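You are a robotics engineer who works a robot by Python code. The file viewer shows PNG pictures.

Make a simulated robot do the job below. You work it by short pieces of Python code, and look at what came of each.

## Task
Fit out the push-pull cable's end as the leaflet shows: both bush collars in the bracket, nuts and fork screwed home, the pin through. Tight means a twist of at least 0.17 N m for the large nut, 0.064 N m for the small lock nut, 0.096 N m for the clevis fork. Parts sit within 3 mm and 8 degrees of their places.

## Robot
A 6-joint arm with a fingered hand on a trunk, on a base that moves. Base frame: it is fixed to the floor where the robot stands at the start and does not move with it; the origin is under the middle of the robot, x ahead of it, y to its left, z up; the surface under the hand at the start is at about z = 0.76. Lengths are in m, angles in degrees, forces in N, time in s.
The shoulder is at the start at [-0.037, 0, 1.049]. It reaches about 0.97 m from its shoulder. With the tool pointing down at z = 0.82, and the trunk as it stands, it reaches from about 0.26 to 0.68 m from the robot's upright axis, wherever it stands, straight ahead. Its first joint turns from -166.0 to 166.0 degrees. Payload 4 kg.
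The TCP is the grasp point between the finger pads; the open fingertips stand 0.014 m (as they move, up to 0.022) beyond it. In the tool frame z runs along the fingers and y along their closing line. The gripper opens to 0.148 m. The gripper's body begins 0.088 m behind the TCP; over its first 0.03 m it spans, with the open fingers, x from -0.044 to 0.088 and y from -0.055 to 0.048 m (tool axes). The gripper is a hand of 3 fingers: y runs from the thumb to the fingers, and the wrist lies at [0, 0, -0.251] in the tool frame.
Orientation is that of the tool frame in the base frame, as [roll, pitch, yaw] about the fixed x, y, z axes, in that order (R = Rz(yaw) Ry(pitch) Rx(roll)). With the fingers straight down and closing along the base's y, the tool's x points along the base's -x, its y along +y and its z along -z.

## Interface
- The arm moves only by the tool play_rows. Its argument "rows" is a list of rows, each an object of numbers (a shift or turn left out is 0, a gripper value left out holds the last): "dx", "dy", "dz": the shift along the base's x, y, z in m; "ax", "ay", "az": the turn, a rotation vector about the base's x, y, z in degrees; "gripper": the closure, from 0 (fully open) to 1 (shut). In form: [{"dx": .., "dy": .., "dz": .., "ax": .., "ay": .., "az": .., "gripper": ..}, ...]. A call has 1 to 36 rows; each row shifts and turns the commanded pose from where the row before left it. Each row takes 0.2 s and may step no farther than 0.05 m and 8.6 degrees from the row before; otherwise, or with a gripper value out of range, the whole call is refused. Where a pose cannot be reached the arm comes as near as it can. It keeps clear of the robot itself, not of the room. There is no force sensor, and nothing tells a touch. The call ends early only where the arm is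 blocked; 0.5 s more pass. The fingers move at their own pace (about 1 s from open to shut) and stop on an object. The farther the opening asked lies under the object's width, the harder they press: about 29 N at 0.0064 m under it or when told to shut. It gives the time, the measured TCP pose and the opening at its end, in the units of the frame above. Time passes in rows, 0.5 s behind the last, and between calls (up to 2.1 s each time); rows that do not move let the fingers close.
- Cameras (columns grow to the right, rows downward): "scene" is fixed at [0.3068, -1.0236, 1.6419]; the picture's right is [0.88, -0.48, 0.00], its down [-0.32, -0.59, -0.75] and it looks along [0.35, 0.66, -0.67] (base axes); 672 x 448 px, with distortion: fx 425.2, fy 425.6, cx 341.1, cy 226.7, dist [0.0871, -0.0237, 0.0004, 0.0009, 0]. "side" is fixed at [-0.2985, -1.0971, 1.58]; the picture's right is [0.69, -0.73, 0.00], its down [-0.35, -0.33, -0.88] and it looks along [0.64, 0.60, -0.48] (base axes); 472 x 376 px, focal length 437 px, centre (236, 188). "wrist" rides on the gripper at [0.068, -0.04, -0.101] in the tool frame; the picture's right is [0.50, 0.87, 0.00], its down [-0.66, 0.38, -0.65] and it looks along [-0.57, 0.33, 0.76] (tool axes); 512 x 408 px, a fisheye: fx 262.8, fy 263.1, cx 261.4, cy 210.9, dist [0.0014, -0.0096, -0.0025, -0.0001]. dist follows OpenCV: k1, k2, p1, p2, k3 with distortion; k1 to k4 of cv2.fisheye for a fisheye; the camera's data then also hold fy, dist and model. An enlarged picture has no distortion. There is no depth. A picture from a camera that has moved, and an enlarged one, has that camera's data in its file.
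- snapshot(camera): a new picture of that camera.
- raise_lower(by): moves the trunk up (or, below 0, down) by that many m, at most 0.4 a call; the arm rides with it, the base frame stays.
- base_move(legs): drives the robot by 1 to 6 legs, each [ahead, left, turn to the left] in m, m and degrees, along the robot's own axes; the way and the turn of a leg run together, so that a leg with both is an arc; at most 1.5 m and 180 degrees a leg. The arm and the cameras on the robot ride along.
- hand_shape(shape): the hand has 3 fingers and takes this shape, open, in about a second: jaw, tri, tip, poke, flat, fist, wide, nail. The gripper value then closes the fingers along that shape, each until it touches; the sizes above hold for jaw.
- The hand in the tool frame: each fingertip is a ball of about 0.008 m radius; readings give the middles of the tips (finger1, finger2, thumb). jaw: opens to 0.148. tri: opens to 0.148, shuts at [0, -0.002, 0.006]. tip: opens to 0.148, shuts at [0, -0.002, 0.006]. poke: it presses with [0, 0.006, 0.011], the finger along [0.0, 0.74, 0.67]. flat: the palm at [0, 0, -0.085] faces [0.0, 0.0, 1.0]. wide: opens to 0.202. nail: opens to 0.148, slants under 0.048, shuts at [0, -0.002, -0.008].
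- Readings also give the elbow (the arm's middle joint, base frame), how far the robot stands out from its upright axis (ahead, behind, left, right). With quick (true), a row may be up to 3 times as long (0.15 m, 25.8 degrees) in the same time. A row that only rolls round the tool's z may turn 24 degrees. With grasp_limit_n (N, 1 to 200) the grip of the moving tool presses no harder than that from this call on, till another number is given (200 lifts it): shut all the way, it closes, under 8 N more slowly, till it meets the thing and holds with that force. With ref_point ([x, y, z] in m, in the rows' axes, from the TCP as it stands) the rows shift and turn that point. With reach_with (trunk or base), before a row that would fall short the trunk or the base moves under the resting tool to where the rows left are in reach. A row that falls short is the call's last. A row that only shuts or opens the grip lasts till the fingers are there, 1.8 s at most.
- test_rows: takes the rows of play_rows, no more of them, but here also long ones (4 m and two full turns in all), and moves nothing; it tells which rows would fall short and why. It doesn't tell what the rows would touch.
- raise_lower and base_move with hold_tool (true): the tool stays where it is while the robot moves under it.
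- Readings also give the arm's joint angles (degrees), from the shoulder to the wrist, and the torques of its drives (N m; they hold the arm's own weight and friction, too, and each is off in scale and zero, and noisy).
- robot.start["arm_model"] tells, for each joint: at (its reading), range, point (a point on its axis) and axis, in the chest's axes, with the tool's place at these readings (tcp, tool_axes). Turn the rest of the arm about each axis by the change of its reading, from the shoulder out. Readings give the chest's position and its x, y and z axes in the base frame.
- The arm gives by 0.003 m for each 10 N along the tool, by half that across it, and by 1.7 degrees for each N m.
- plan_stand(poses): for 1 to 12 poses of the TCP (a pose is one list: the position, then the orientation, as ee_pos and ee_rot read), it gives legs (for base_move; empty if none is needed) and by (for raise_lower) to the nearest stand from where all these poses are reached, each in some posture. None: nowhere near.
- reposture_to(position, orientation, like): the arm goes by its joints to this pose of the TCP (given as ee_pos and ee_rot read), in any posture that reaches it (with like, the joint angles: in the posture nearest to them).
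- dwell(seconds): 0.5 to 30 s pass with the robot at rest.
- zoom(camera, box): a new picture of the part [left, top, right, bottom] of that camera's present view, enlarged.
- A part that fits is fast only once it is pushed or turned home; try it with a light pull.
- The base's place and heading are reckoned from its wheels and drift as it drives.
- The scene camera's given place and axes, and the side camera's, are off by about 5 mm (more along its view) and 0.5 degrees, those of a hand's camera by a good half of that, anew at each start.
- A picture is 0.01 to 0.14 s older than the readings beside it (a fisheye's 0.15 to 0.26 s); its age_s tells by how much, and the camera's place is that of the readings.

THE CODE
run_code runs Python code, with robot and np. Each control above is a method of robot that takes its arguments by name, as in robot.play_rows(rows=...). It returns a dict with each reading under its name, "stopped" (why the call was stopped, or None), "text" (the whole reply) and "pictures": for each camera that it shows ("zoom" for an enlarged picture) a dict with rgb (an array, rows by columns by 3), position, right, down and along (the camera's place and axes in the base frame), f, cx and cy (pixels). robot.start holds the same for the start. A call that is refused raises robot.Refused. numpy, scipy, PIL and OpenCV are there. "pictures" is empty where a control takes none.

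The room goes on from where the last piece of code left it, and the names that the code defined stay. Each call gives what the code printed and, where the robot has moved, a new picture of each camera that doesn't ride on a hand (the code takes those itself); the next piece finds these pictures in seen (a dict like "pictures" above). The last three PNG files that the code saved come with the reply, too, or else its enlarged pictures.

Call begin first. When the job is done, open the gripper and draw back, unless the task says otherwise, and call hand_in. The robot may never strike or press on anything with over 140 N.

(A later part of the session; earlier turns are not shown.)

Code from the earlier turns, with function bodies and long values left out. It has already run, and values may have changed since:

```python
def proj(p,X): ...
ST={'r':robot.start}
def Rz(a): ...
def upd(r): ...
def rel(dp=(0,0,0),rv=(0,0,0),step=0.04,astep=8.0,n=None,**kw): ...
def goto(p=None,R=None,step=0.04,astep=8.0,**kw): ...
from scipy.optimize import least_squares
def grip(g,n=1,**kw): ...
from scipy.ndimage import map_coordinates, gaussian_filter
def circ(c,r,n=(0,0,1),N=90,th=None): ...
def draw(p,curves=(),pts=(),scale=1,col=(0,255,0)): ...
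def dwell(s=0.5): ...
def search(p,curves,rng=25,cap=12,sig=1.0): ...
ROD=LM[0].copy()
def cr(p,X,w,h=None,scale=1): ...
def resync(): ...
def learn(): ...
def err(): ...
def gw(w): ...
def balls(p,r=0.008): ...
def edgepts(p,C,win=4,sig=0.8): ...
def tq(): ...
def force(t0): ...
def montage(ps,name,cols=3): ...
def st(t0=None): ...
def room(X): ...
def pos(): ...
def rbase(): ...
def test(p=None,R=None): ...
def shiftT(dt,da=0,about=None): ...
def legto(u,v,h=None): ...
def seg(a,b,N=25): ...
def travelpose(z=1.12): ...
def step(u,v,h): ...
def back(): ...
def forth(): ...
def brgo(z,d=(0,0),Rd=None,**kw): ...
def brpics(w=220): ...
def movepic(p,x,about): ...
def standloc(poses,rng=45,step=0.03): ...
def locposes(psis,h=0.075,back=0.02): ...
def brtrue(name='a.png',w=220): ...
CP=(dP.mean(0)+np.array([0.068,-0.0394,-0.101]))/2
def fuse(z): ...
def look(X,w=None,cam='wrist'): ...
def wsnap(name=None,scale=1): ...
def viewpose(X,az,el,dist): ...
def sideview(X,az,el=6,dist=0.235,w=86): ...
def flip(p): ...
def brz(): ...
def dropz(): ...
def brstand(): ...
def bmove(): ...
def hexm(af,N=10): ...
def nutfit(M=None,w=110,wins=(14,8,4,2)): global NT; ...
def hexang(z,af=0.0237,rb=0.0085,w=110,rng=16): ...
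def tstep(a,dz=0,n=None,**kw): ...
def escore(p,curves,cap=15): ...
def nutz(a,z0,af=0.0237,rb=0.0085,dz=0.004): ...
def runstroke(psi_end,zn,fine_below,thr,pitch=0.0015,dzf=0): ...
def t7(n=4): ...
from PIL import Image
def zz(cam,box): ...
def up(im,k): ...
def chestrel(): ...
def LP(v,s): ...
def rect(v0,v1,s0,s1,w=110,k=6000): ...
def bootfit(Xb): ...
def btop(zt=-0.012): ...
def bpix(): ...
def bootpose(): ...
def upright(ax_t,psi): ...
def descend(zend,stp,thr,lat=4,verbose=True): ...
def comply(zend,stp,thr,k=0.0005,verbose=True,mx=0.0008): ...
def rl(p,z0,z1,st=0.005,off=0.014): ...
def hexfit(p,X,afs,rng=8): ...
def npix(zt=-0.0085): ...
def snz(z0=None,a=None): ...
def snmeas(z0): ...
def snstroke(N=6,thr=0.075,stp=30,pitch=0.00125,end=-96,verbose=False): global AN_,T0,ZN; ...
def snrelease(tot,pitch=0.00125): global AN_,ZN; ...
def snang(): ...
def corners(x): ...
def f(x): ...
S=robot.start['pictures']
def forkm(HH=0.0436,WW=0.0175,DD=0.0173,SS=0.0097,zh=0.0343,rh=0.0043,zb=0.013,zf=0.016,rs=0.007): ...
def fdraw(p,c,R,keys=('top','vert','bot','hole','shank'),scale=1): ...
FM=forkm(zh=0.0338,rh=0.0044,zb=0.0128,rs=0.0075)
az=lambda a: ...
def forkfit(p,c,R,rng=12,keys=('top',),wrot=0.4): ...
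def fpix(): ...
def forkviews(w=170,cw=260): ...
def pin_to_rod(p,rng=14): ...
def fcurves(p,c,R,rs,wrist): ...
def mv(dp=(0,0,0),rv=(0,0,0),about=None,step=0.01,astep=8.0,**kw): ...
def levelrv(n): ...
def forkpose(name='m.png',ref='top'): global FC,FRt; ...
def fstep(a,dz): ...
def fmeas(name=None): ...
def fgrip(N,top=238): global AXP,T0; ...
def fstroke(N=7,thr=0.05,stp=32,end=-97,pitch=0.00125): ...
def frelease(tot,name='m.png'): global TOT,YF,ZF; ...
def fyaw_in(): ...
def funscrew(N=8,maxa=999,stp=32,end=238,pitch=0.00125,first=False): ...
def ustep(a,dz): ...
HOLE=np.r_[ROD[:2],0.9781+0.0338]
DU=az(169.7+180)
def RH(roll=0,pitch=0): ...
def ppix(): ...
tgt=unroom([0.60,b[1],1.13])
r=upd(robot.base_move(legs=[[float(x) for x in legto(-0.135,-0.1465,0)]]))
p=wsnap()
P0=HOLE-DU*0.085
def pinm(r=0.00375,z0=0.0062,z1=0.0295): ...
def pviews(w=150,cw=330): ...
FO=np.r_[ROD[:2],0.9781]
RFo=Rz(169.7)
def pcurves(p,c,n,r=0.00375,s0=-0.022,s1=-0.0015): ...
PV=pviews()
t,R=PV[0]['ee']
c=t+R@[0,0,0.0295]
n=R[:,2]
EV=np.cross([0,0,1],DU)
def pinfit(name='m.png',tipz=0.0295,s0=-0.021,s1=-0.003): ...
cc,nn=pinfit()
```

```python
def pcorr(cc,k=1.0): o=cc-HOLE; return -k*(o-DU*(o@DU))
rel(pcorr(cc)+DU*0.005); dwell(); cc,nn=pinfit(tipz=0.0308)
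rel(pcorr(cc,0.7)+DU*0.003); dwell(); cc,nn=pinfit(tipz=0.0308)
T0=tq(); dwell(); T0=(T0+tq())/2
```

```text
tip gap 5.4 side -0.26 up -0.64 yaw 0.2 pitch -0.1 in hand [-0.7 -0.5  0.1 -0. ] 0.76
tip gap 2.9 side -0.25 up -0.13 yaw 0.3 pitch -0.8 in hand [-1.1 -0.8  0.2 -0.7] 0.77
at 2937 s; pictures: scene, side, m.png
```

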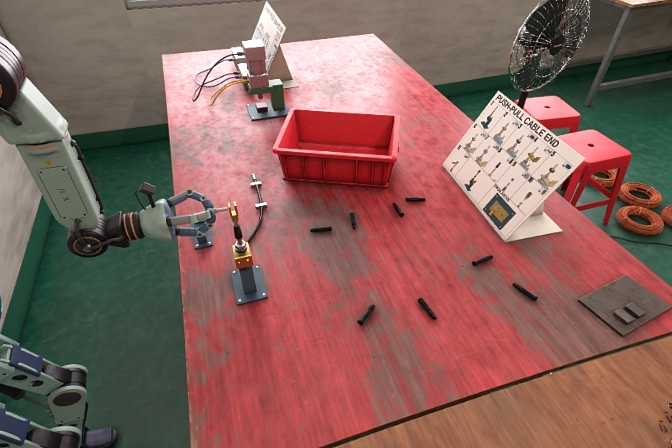

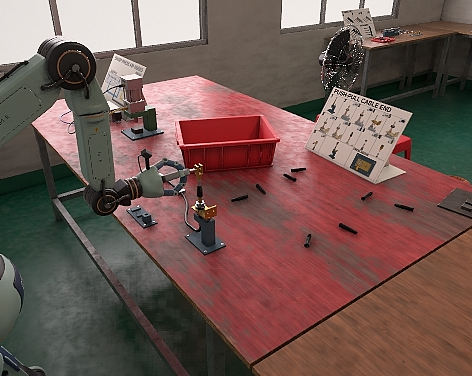

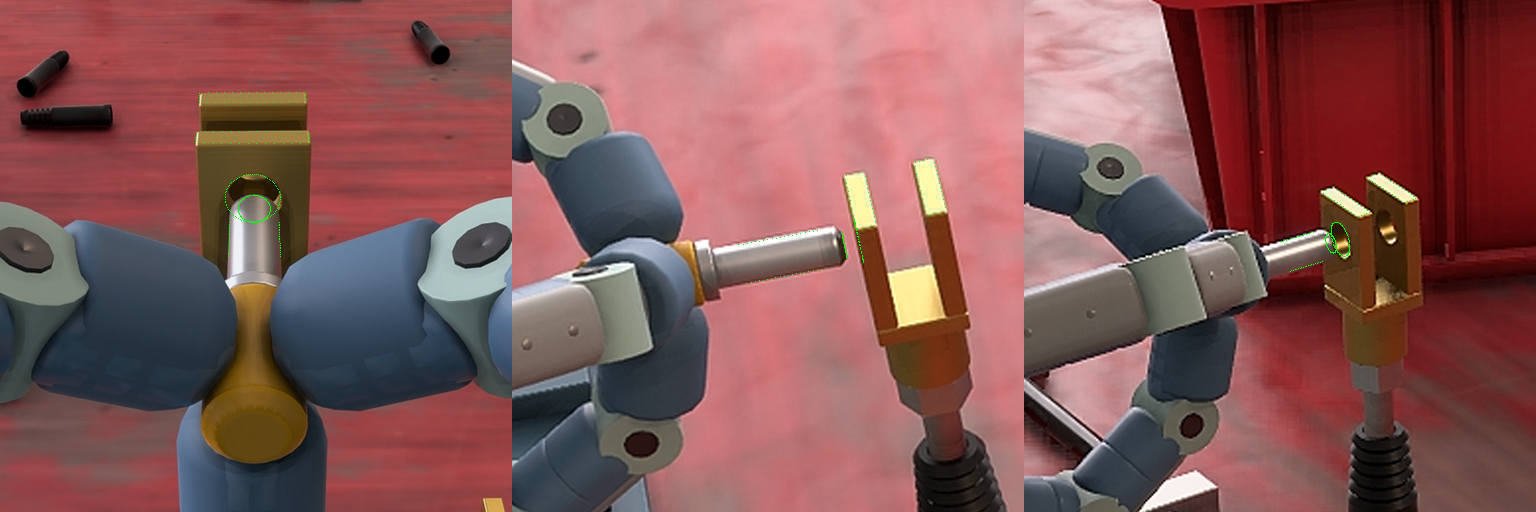

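```python
SS=[];TTq=[]; s_=0
rel(-DU*0.024,step=0.012); s_=-0.024
for i in range(8):
    rel(DU*0.003); s_+=0.003; dwell(); SS.append(s_); TTq.append(tq())
co=np.polyfit(SS,np.array(TTq),1); print(np.round(co[0]/1000,3),np.round(np.std(np.array(TTq)-np.outer(SS,co[0])-co[1],0),2))
cc,nn=pinfit(tipz=0.0305)
o=pcorr(cc)
if np.linalg.norm(o)>0.0005: rel(o*0.7); dwell(); cc,nn=pinfit(tipz=0.0305)
def pF(): F=force(co[1]+co[0]*s_); return np.array([F@DU,F@EV,F[2]])
def feed(n,stp=0.0015,thr=3.0,k=0.0003):
    global s_
    for i in range(n):
        F=pF(); d=np.clip(F[1:]*k*(np.abs(F[1:])>0.8),-0.0005,0.0005)
        rel(DU*stp+EV*d[0]+np.array([0,0,d[1]])); s_+=stp; dwell(); F=pF()
        print(round(s_*1000,1),np.round(F,1),'tcp gap',round(-(pos()-HOLE)@DU*1000-8.65,1))
        if F[0]<-thr or np.hypot(F[1],F[2])>6: return False
    return True
ok=feed(9)
montage(pviews(130,260),'m.png',3)
```

```text
[-0.005 -0.037 -0.005 -0.012  0.001  0.    -0.001] [0.06 0.15 0.07 0.07 0.01 0.02 0.01]
tip gap 4.1 side -0.05 up -0.82 yaw -0.2 pitch -1.3 in hand [-0.2 -1.5 -0.2 -1.2] 0.75
tip gap 5.3 side -0.05 up 0.49 yaw -0.7 pitch 0.0 in hand [-0.7 -0.8 -0.7  0.1] 0.69
1.5 [-0.3 -0.1 -0.1] tcp gap 32.8
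3.0 [-0.1  0.  -0. ] tcp gap 31.5
4.5 [-0.3  0.  -0.1] tcp gap 30.2
6.0 [-0.2 -0.  -0. ] tcp gap 28.8
7.5 [-0.2 -0.1 -0. ] tcp gap 26.4
9.0 [-0.3 -0.9  0.3] tcp gap 25.1
10.5 [ 0.2 -0.1  0. ] tcp gap 23.3
12.0 [ 0.1 -0.1 -0.1] tcp gap 21.8
13.5 [ 0.3 -0.5 -0. ] tcp gap 22.2
at 2956 s; pictures: scene, side, m.png
```

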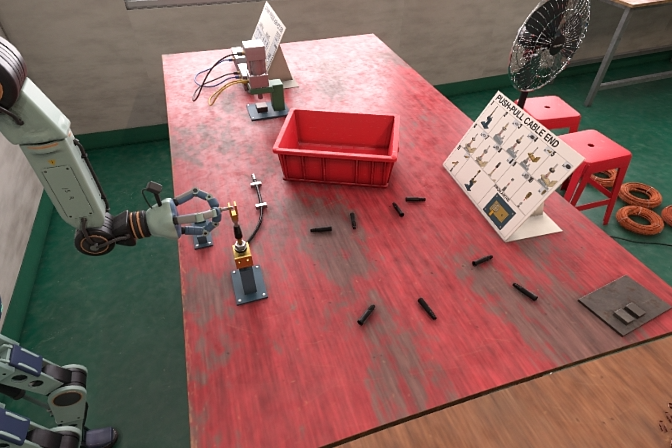

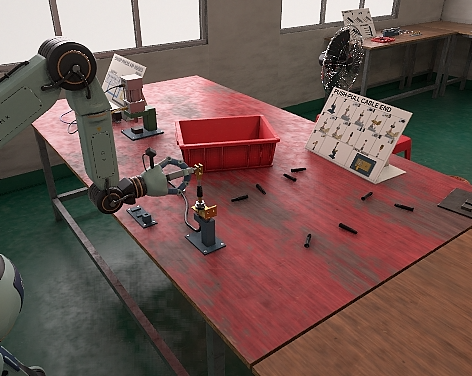

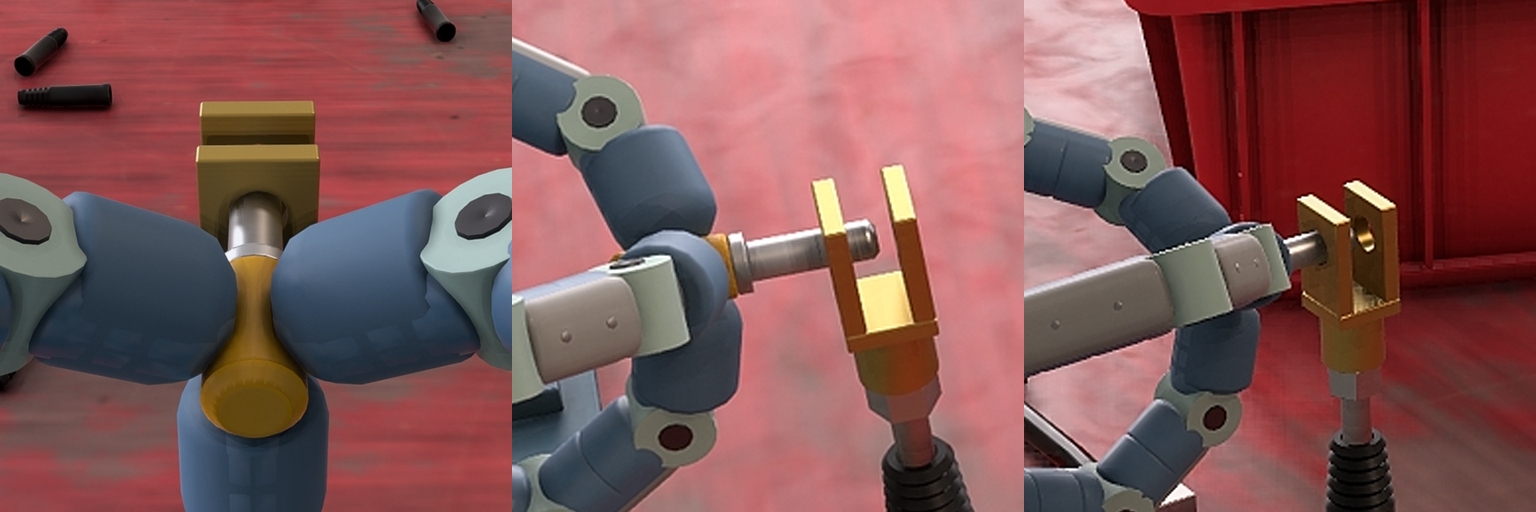

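```python
ok=feed(14,thr=5.0)
print(ppix()[:2])
montage(pviews(130,260),'m.png',3)
```

```text
15.0 [ 0.1  0.2 -0.7] tcp gap 20.2
16.5 [-0.5 -0.5 -0.5] tcp gap 18.0
18.0 [-0.6 -1.6 -0.3] tcp gap 17.4
19.5 [-0.3 -0.1 -0. ] tcp gap 15.1
21.0 [-0.4 -0.1  0. ] tcp gap 11.8
22.5 [-0.2 -0.2 -0.1] tcp gap 12.7
24.0 [-0.2 -0.5  0.1] tcp gap 10.2
25.5 [ 0.2 -0.2 -0.1] tcp gap 8.2
27.0 [0.1 0.1 0. ] tcp gap 6.2
28.5 [-0.5 -0.6 -0.3] tcp gap 6.2
30.0 [-2.8  0.8 -0.3] tcp gap 5.8
31.5 [-4.5  0.3 -0.2] tcp gap 5.1
33.0 [-6.5  0.7 -0.1] tcp gap 4.6
(array([248.4, 404.1]), np.float64(0.85))
at 2969 s; pictures: scene, side, m.png
```

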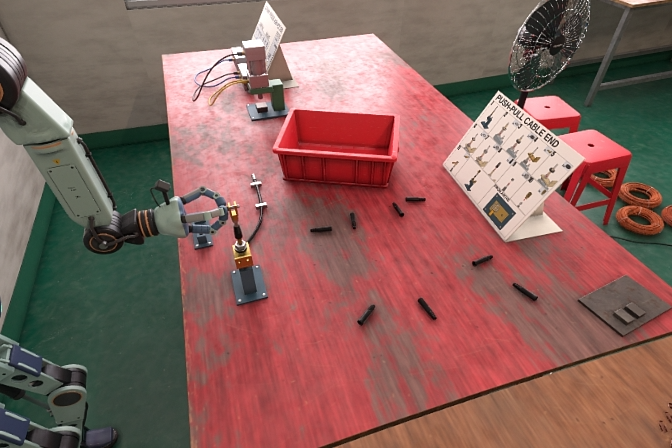

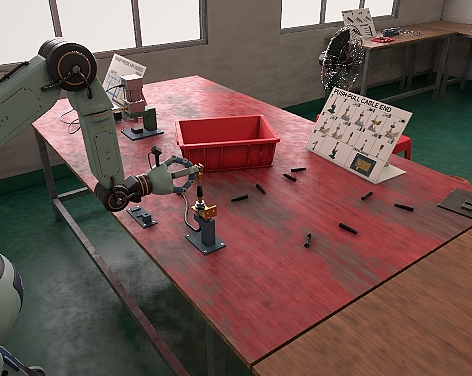

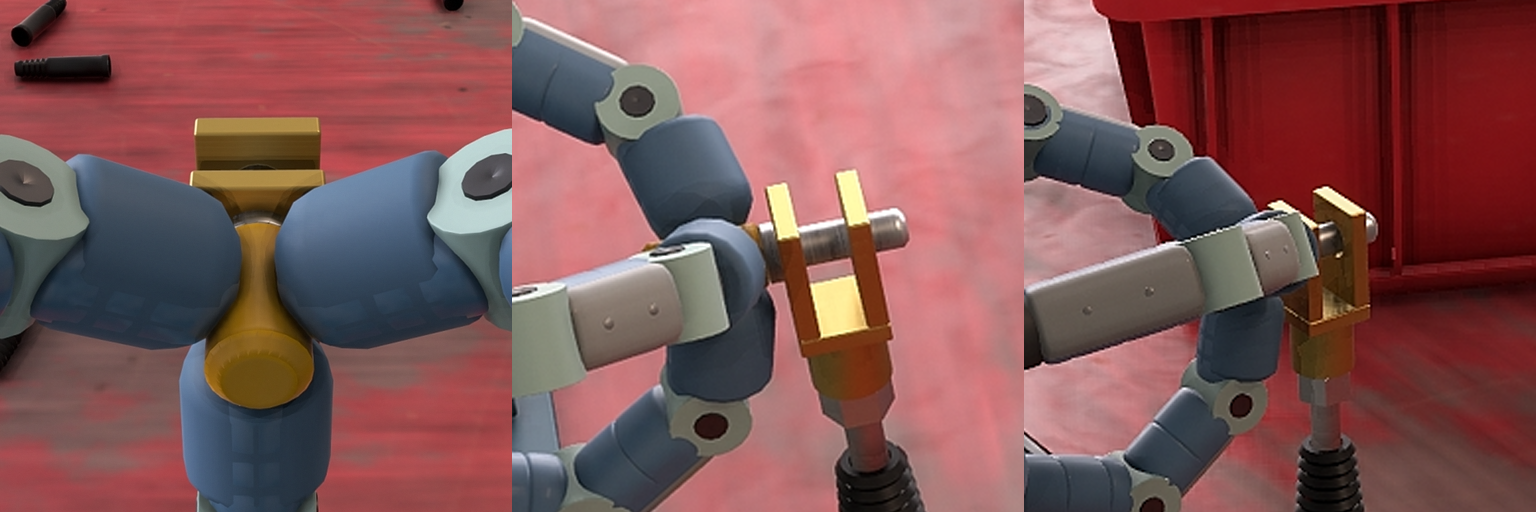

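```python
def tipout():
    X=HOLE+DU*0.012; p=look(X,cam='scene',w=30); ss=np.arange(0.009,0.022,0.0001)
    uv=proj(p,HOLE+ss[:,None]*DU); im=gaussian_filter(np.asarray(p['rgb']).astype(float),(1.5,0.7,0))
    v=np.stack([map_coordinates(im[...,k],[uv[:,1],uv[:,0]],order=1) for k in range(3)],1); red=(v[:,0]-v[:,1])/(v.sum(1)+20)
    i=np.where(red<(red[-10:].mean()+red[10:25].min())/2)[0]
    return round((ss[i[-1]]-0.00865)*1000,1) if len(i) else None,p
print(tipout()[0])
for i in range(7):
    rel(-DU*0.0012); s_-=0.0012; dwell(); F=pF(); o,p=tipout(); print(round(s_*1000,1),np.round(F,1),o)
    if F[0]>2.0 or o<4.5: break
montage([p],'m.png',1)
```

```text
7.4
31.8 [-3.5  2.1 -2.9] 7.4
30.6 [-3.3  1.7 -0.1] 7.4
29.4 [-2.5  0.8  0.1] 7.4
28.2 [-1.1 -0.   0.1] 7.3
27.0 [-0.2 -0.2  0. ] 6.5
25.8 [-0.3 -0.  -0.3] 5.0
24.6 [ 0.2  1.2 -0. ] 3.8
at 2976 s; pictures: scene, side, m.png
```

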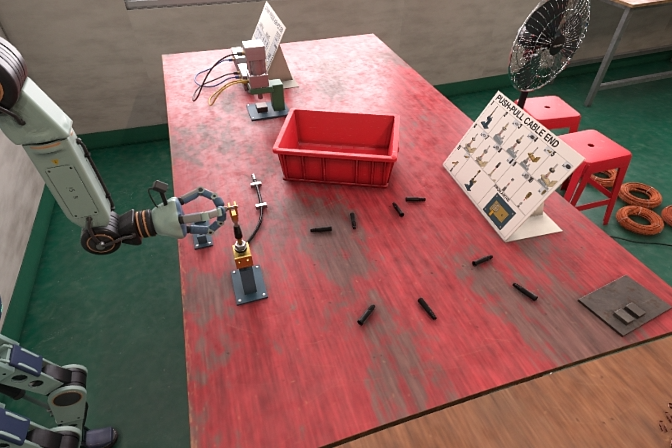

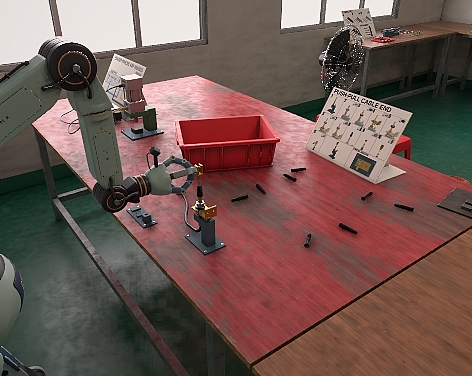

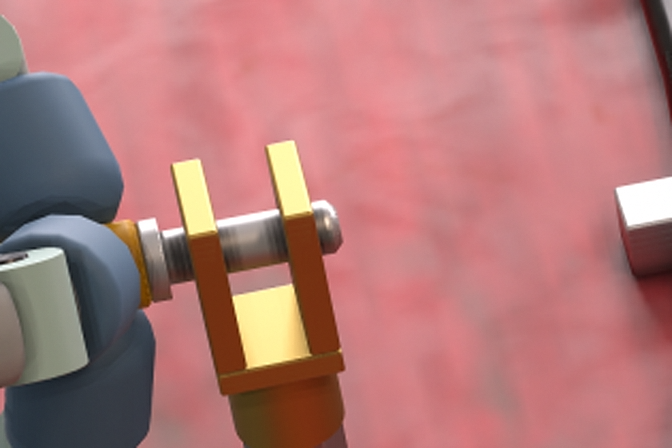

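```python
grip(1.0,1,grasp_limit_n=14)
ok=feed(12,thr=12.0); o,p1=tipout(); print(o)
dwell(1)
for i in range(12):
    rel(-DU*0.0012); s_-=0.0012; dwell(); F=pF(); o,p=tipout(); print(round(s_*1000,1),np.round(F,1),o)
    if F[0]>2.0 or o<6.0: break
montage([p1,p],'m.png',2)
```

```text
26.1 [-0.9  1.9  0.1] tcp gap 9.4
27.6 [-0.  -0.2  0.1] tcp gap 7.3
29.1 [-1.5  1.3 -0.1] tcp gap 6.8
30.6 [-3.  -0.2 -0.2] tcp gap 6.6
32.1 [-4.6  0.2 -0.5] tcp gap 5.6
33.6 [-6.9 -1.3 -0.3] tcp gap 5.3
35.1 [-8.9 -0.5 -0.8] tcp gap 4.8
36.6 [-10.4   0.6  -0.5] tcp gap 4.6
38.1 [-9.7 -0.2 -0.3] tcp gap 2.1
39.6 [-11.    1.   -0.3] tcp gap 2.0
41.1 [-9.8  0.  -0.2] tcp gap -2.6
42.6 [-11.    0.9  -0.5] tcp gap -2.9
7.4
41.4 [-9.7 -0.2 -0.3] 7.4
40.2 [-8.8 -0.9 -0.3] 7.4
39.0 [-7.3 -1.7 -0.4] 7.4
37.8 [-5.6 -0.4 -0.2] 7.4
36.6 [-4.  -1.  -0.4] 7.4
35.4 [-2.1 -1.4 -0.7] 7.4
34.2 [-1.2 -0.7 -0.1] 7.3
33.0 [-0.6 -0.3  0. ] 6.5
31.8 [-0.1  0.5 -0.6] 6.2
30.6 [-0.4 -0.2 -0.1] 4.2
at 2999 s; pictures: scene, side, m.png
```

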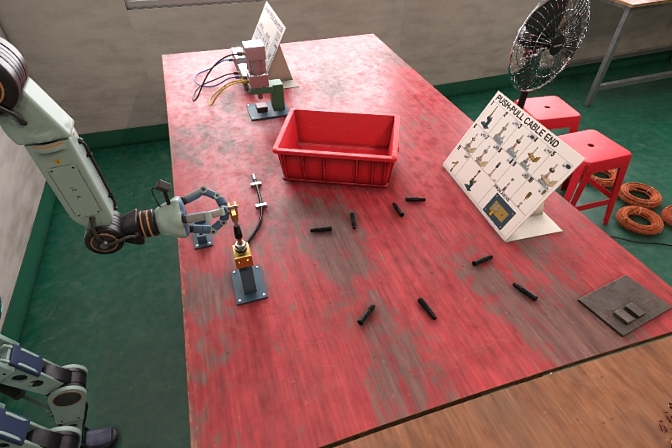

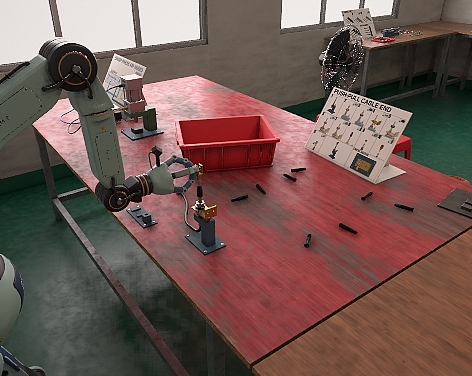

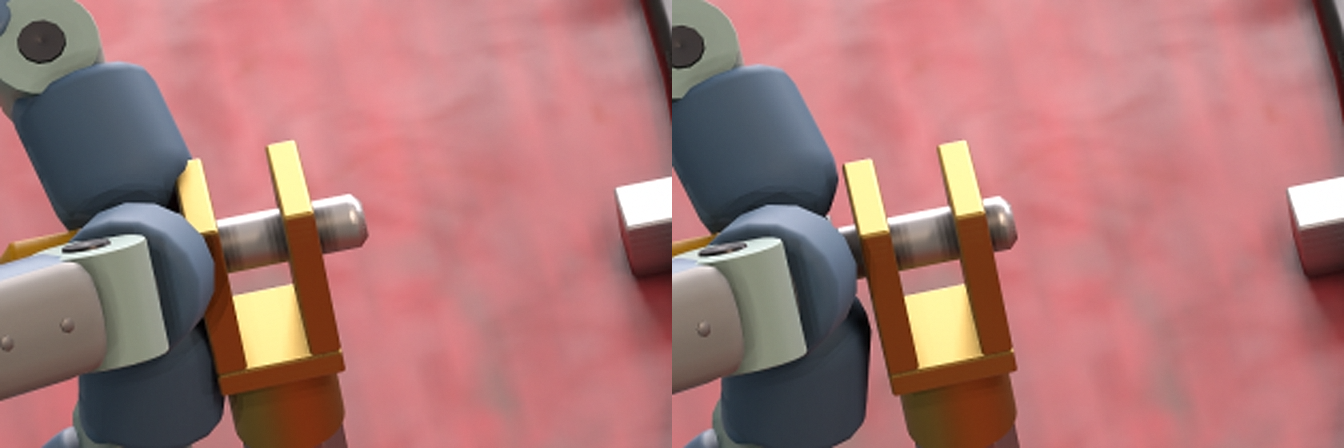

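```python
ok=feed(6,stp=0.0012,thr=1.5,k=0.0004); print(tipout()[0])
grip(1.0,1,grasp_limit_n=5); dwell()
grip(gw(0.016),2); dwell(); print(tipout()[0],np.round(pF(),1))
grip(gw(0.030),2); dwell(); print(tipout()[0],np.round(pF(),1))
rel(-DU*0.05,step=0.008); s_-=0.05; dwell(); o,p=tipout(); print(o)
montage([look(HOLE-DU*0.005,cam='scene',w=36),look(HOLE-DU*0.005,cam='side',w=26),look(HOLE-DU*0.012,100)],'m.png',3)
```

```text
31.8 [-0.5 -1.   0.1] tcp gap 2.2
33.0 [-0.3 -0.1  0. ] tcp gap 1.3
34.2 [-0.4 -0.2  0.1] tcp gap 1.3
35.4 [-1.7 -1.5 -0.5] tcp gap 1.1
7.3
7.3 [-0.1 -0.2  0.1]
6.8 [-0.9 -0.1  0.5]
6.8
at 3009 s; pictures: scene, side, m.png
```

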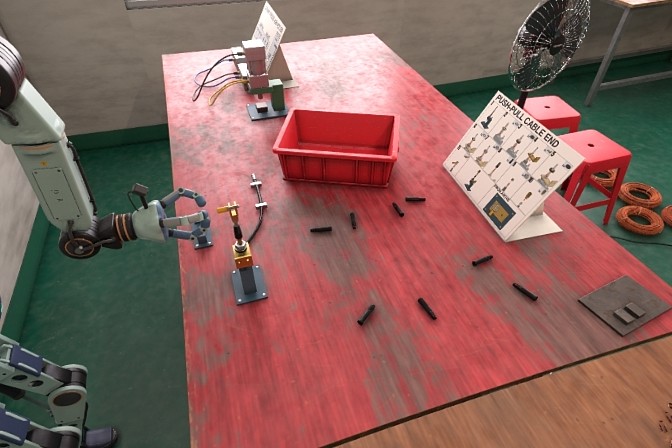

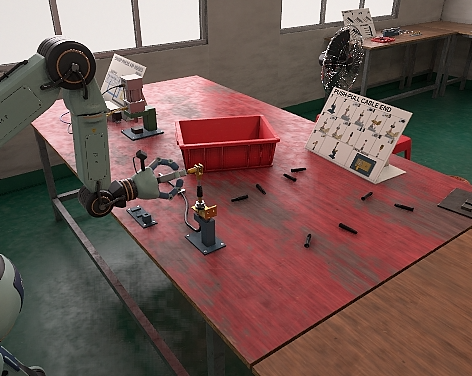

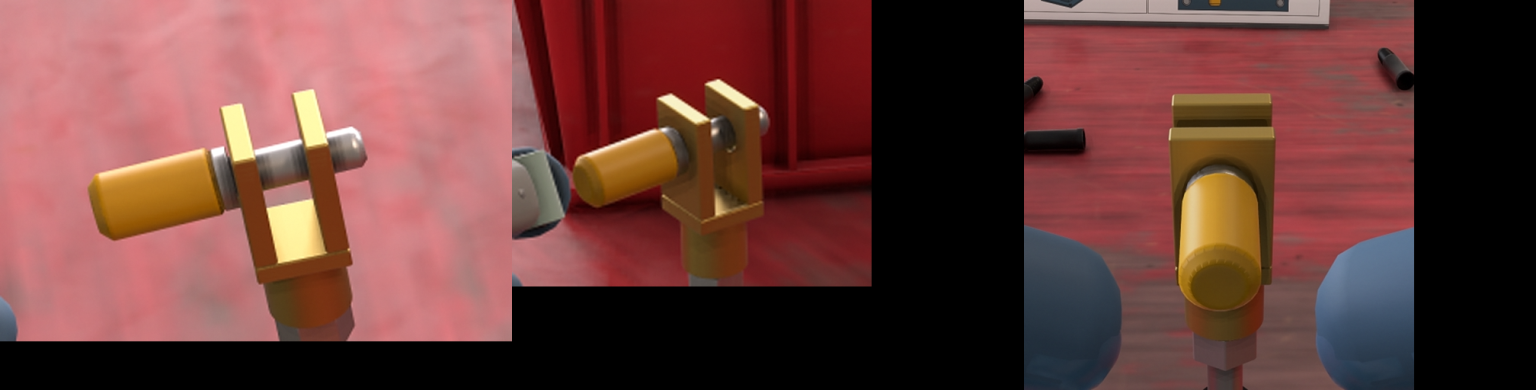

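```python
rel(-DU*0.02); dwell()
ims=[]
for i in range(4):
    o,p=tipout(); print(ST['r']['time'],o); ims.append(look(HOLE-DU*0.005,cam='scene',w=36))
    if i<3: dwell(30)
montage([ims[0],ims[-1]],'m.png',2)
```

```text
3010.3 6.8
3040.3 6.8
3070.3 6.8
3100.3 6.8
at 3100 s; pictures: scene, side, m.png
```

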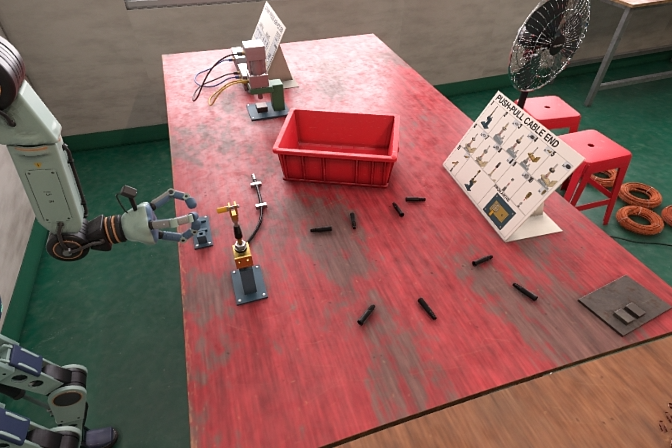

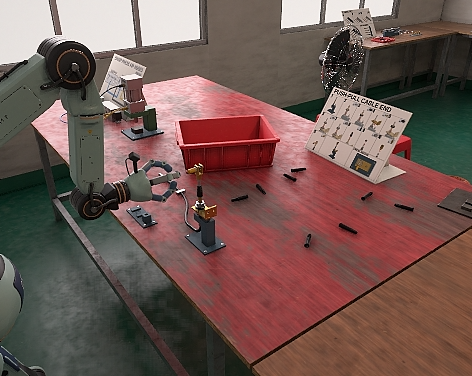

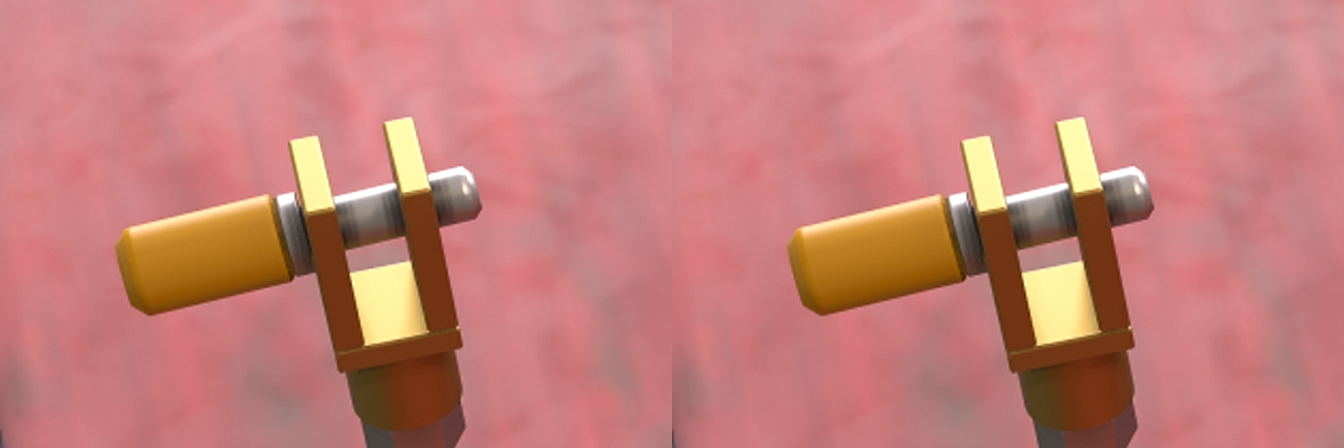

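```python
rel(-DU*0.01); grip(0,3,grasp_limit_n=200)
goto(np.r_[(HOLE-DU*0.085)[:2],0.955],RH(),step=0.02); dwell()
a1=look(np.r_[ROD[:2],0.972],150); a2=look(np.r_[ROD[:2],0.882],110)
goto(np.r_[(HOLE-DU*0.10)[:2],1.12],RH(),step=0.03); dwell()
for cam in ('scene','side'):
    for nm,z,af,hh,ex in (('lock',0.9775,0.0127,0.008,21.4),('large',0.8961,0.0237,0.0095,23.9)):
        p=look(np.r_[ROD[:2],z-hh/2],cam=cam); v=p['position']-ROD; a0=np.degrees(np.arctan2(v[1],v[0])); best=[]
        for a in np.arange(0,60,1.0):
            cv=[]
            for k in range(6):
                ang=a+30+60*k
                if abs((ang-a0+180)%360-180)<100: u=np.r_[ROD[:2],0]+az(ang)*af/np.sqrt(3); cv.append(seg(u+[0,0,z-hh+0.001],u+[0,0,z-0.003],8))
                ang=a+60*k
                if abs((ang-a0+180)%360-180)<80: cv.append(seg(np.r_[ROD[:2],z-hh]+az(ang-30)*af/np.sqrt(3),np.r_[ROD[:2],z-hh]+az(ang+30)*af/np.sqrt(3),8))
            best.append(escore(p,cv,12))
        print(cam,nm,'flats',int(np.argmax(best)),'was',ex)
X=np.r_[ROD[:2],0.945]
montage([a1,a2,look(X,cam='side',w=79),look(X,cam='scene',w=130)],'m.png',2)
now=robot.snapshot(camera='scene')['pictures']['scene']['rgb']; now2=robot.snapshot(camera='side')['pictures']['side']['rgb']
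montage([S['scene']['rgb'],now,S['side']['rgb'],now2],'a.png',2)
```

```text
scene lock flats 23 was 21.4
scene large flats 22 was 23.9
side lock flats 20 was 21.4
side large flats 24 was 23.9
at 3106 s; pictures: scene, side, m.png, a.png
```

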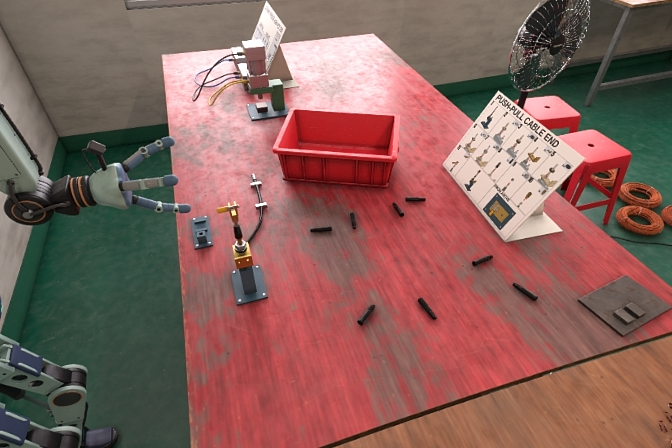

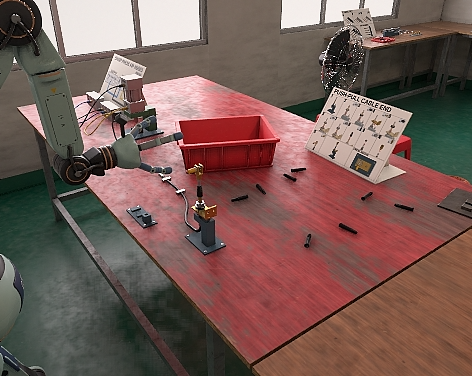

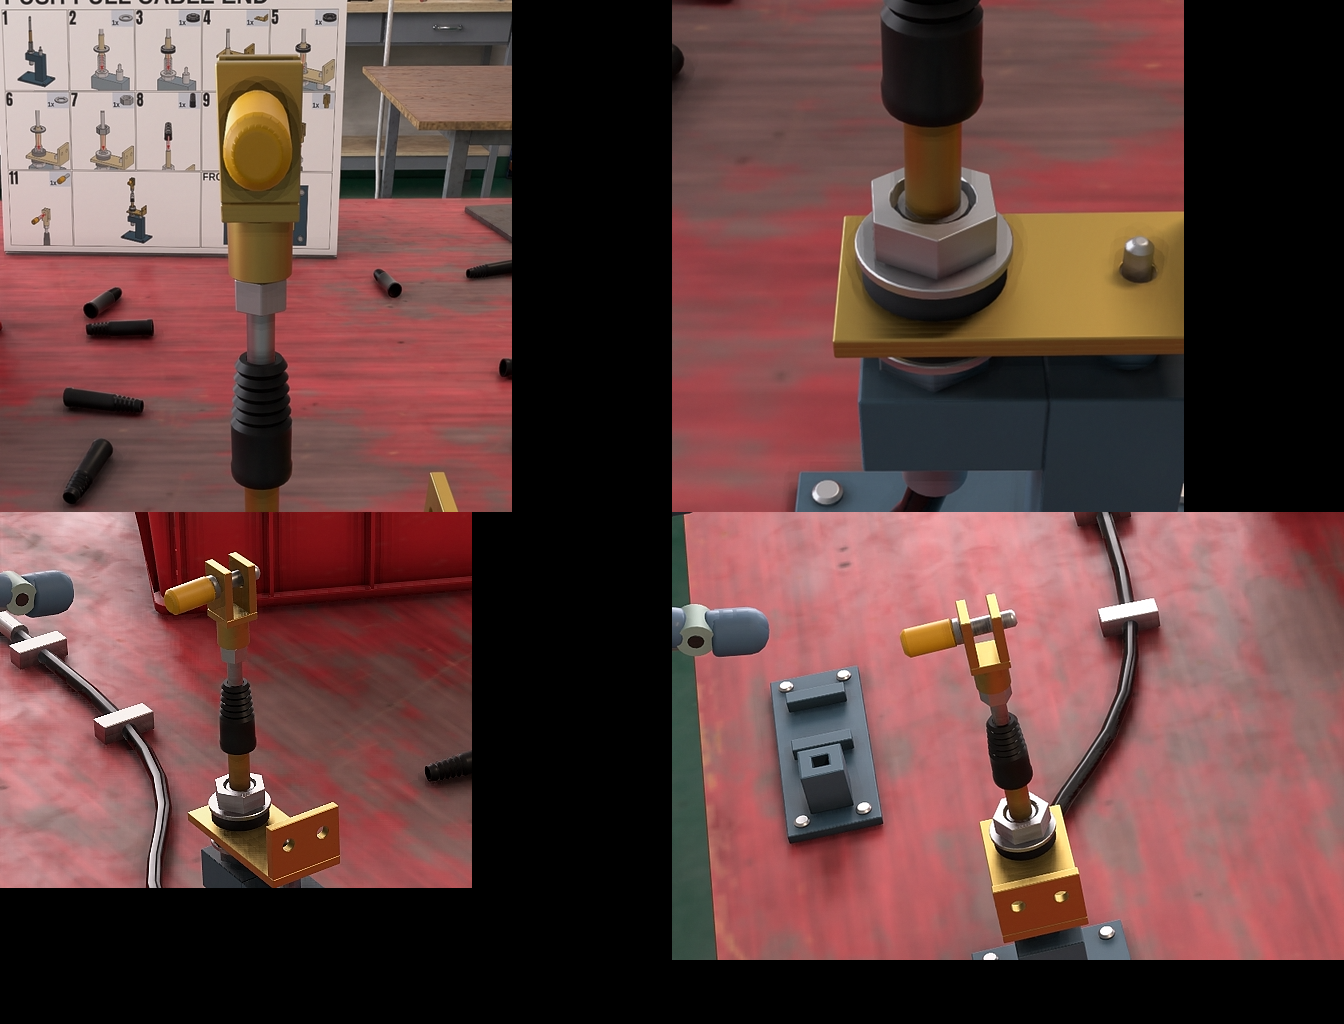

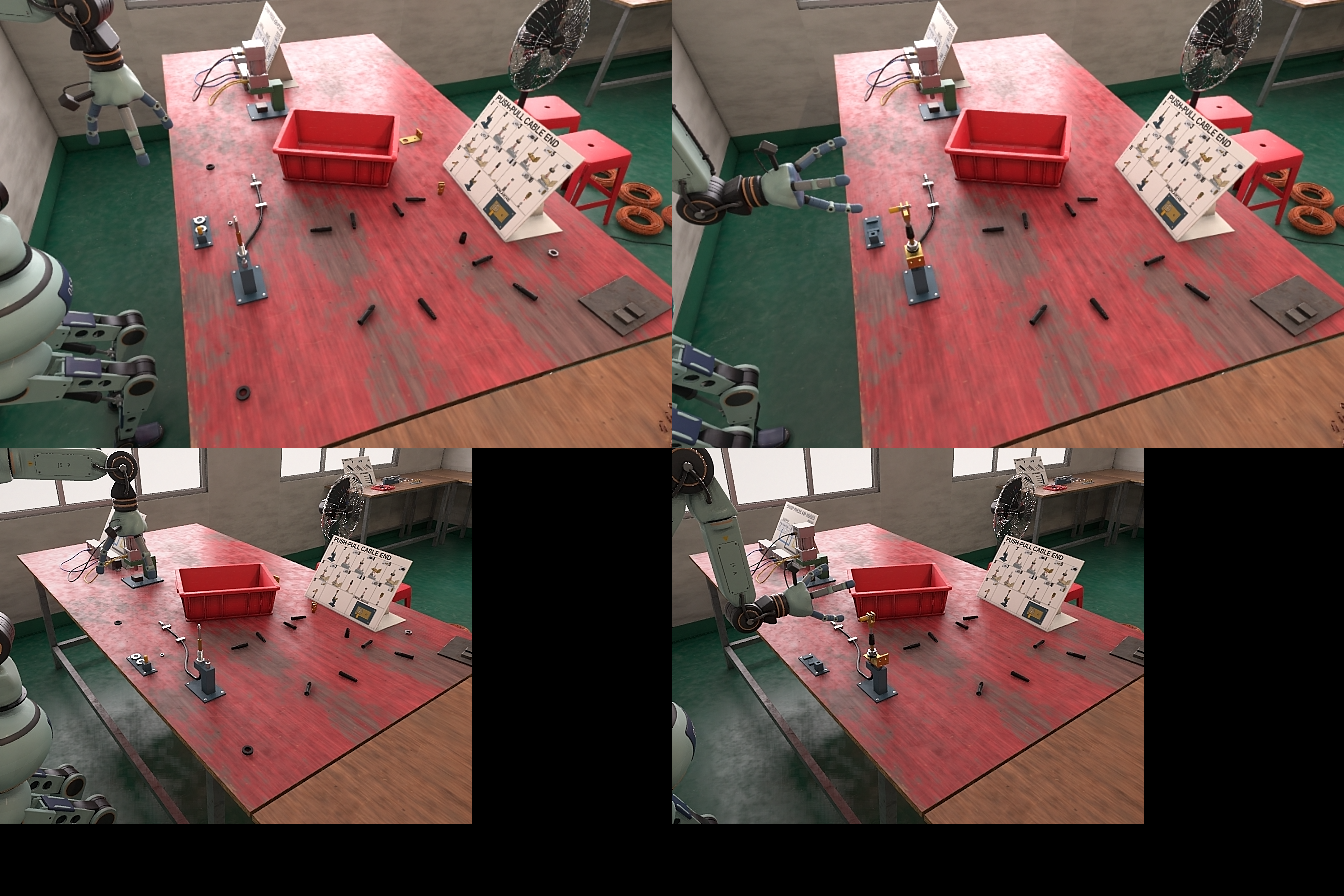

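```python
grip(gw(0.05),2)
R90=RH(-90); print(np.round(R90@CP,3),test(np.r_[(HOLE-DU*0.09)[:2],1.0],R90))
goto(np.r_[(HOLE-DU*0.10)[:2],1.05],R90,astep=8); print(ST['r']['joint angles'])
ims=[]
for z,zt in ((0.978,0.978),(0.8868,0.885)):
    P_=np.r_[(HOLE-DU*0.062)[:2],z]
    goto(np.r_[(HOLE-DU*0.10)[:2],z],R90,step=0.025); goto(P_,R90,step=0.015); dwell()
    p=look(np.r_[ROD[:2],zt],86); print(p['position']); ims.append(p)
    goto(np.r_[(HOLE-DU*0.10)[:2],z],R90,step=0.02)
goto(np.r_[(HOLE-DU*0.10)[:2],1.05],R90,step=0.03)
montage([up(np.rot90(np.asarray(p['rgb']),1 if p['right'][2]>0 else -1).copy(),1.5) for p in ims],'m.png',2)
```

```text
[-0.086  0.096  0.   ] every row is in reach
fingertips at the last pose, as now bent (base frame): [[0.297, -0.204, 1.028], [0.292, -0.251, 1.0], [0.298, -0.203, 0.971]]
[-0.8, 41.2, 0.0, 141.6, 0.9, -97.7, 30.3]
[ 0.315  -0.1219  0.9796]
[ 0.3143 -0.1239  0.8887]
at 3120 s; pictures: scene, side, m.png
```

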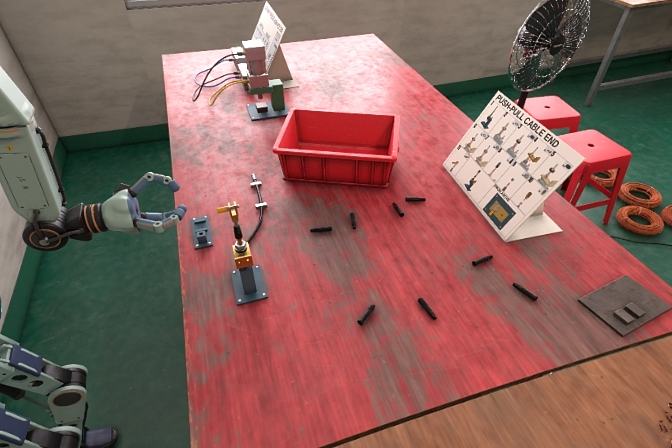

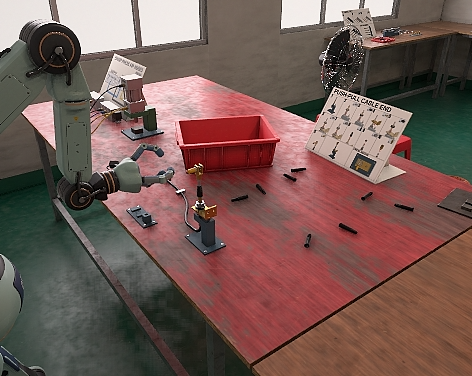

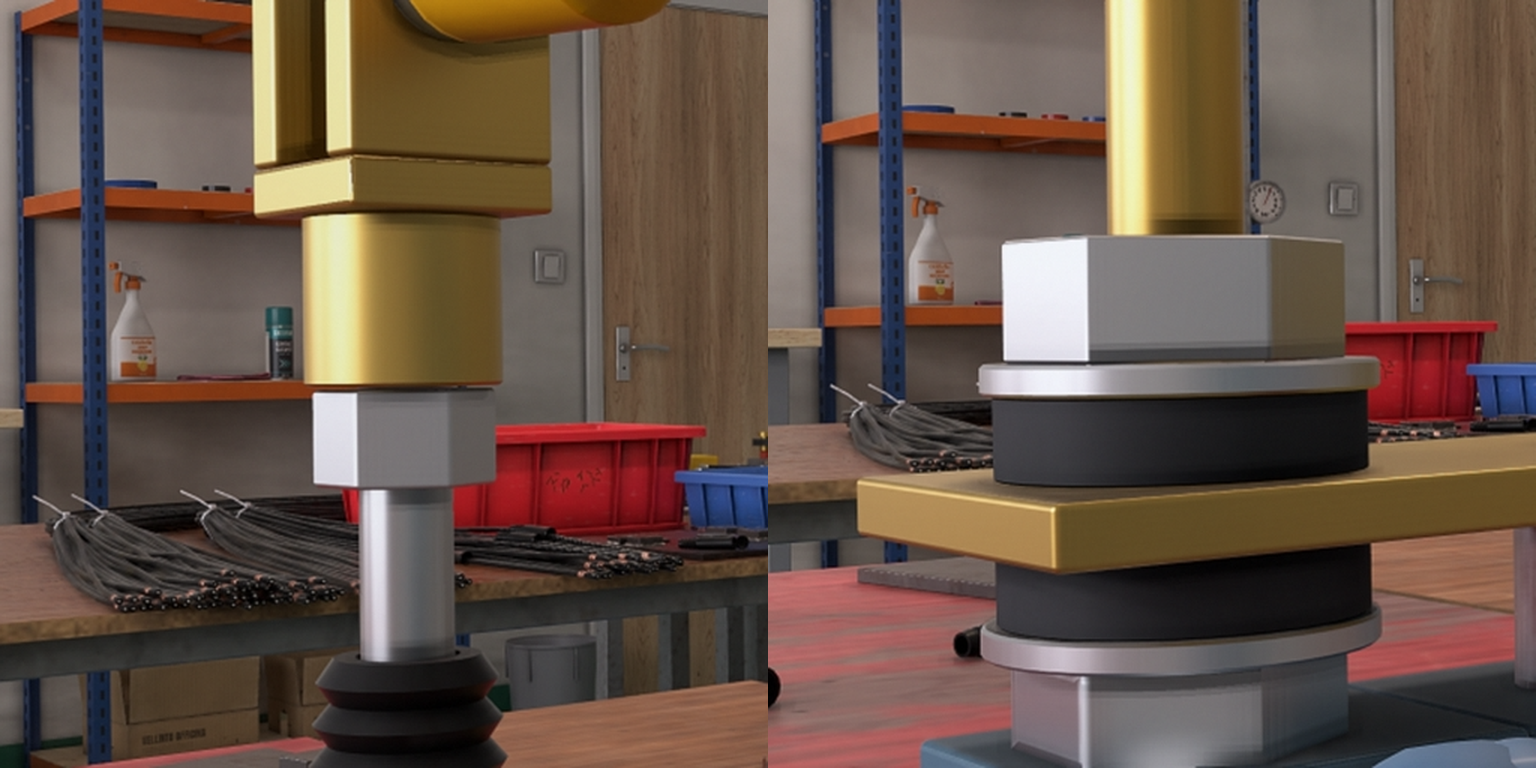

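```python
upd(robot.hand_shape(shape='tip')); grip(gw(0.10),2); dwell(); st()
ft=np.array([-0.866*0.058,0.5*0.058,0.006]); print(ft,np.round(room(R90@ft),4))
NZ=0.8961; NA=23.9; NRM=az(NA+240); TAN=az(NA+240-90)      # flat facing the flange; TAN = clockwise along it
AXL=np.r_[ROD[:2],0]
def tcpfor(tip): return np.array(tip)-R90@ft
TIP0=AXL+NRM*0.026+TAN*0.004+[0,0,0.8985]
print(test(tcpfor(TIP0),R90))
S0=tcpfor(TIP0-DU*0.075)
goto(np.r_[S0[:2],1.05],R90); goto(S0,R90,step=0.025); goto(tcpfor(TIP0-DU*0.035),R90,step=0.015); dwell(); learn()
def nviews(name='m.png',w=130,cw=300):
    X=AXL+NRM*0.01-DU*0.008+[0,0,0.892]
    P_=[look(X,w),cr(look(X,cam='scene'),X,cw,cw,512/cw),cr(look(X,cam='side'),X,cw,cw,512/cw)]
    hx=[AXL+[0,0,z]+C@Rz(NA).T for z in (NZ,NZ-0.0095) for C in hexm(0.0237)]
    ims=[draw(p,hx+balls(p)) for p in P_]
    ims[0]=np.rot90(ims[0],1 if P_[0]['right'][2]>0 else -1).copy()
    montage(ims,name,3); return P_
nviews();
```

```text
0.0994 [[50.1, 29.2, 6.0], [-50.1, 28.8, 5.8], [0.0, -58.1, 5.7]] [-1.7 -0.5  0.7] 
[-0.0502  0.029   0.006 ] [ 0.006 -0.058  0.   ]
every row is in reach
fingertips at the last pose, as now bent (base frame): [[0.396, -0.169, 0.949], [0.387, -0.255, 0.899], [0.397, -0.169, 0.849]]
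at 3127 s; pictures: scene, side, m.png
```

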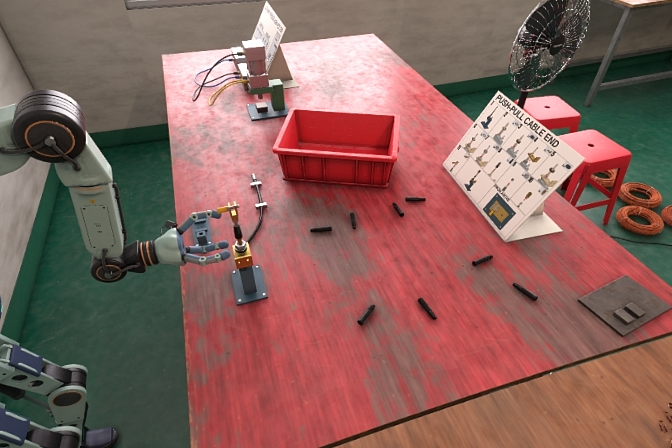

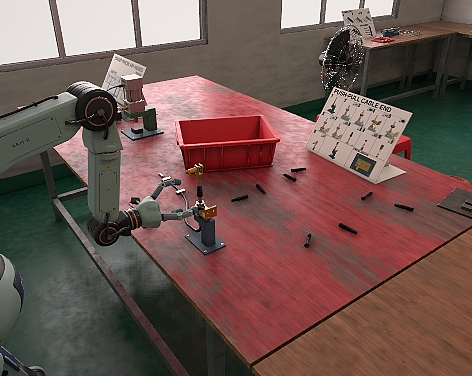

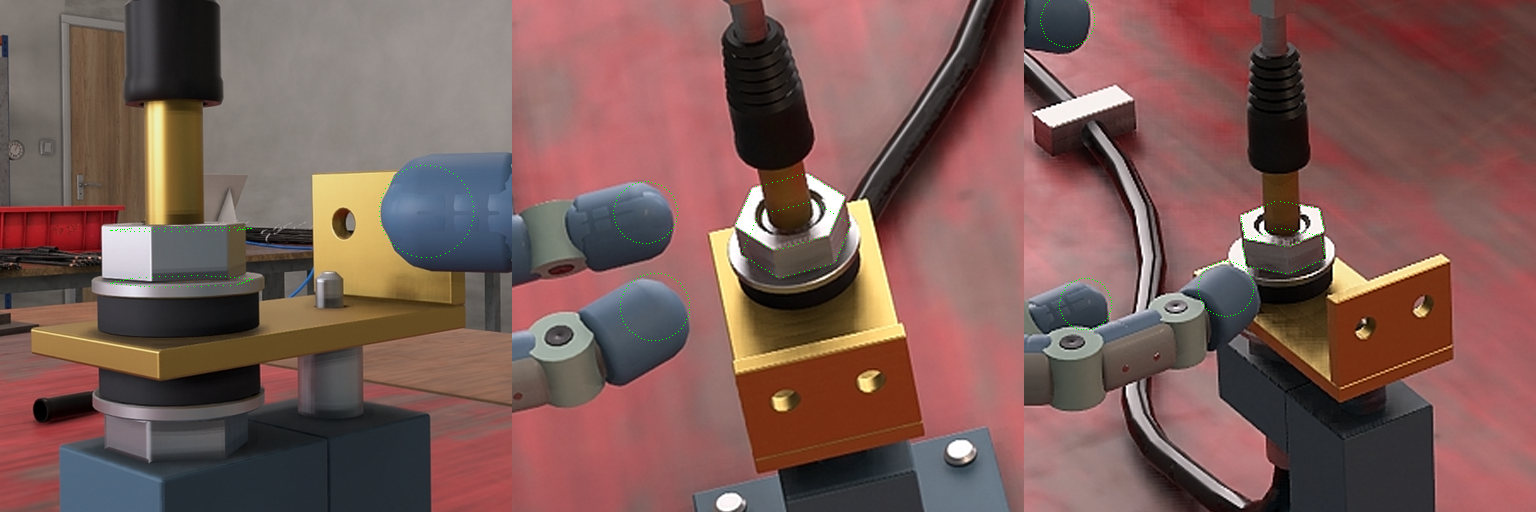

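```python
goto(tcpfor(TIP0),R90,step=0.008); dwell()
T0=tq(); goto(tcpfor(TIP0-[0,0,0.003]),R90); dwell(); print(np.round(force(T0),1),err())
PN0=nviews(w=100,cw=220)
```

```text
[0.4 0.  0.1] (array([-0.6,  0.5, -0.4]), array([-0.13, -0.15, -0.03]))
at 3130 s; pictures: scene, side, m.png
```

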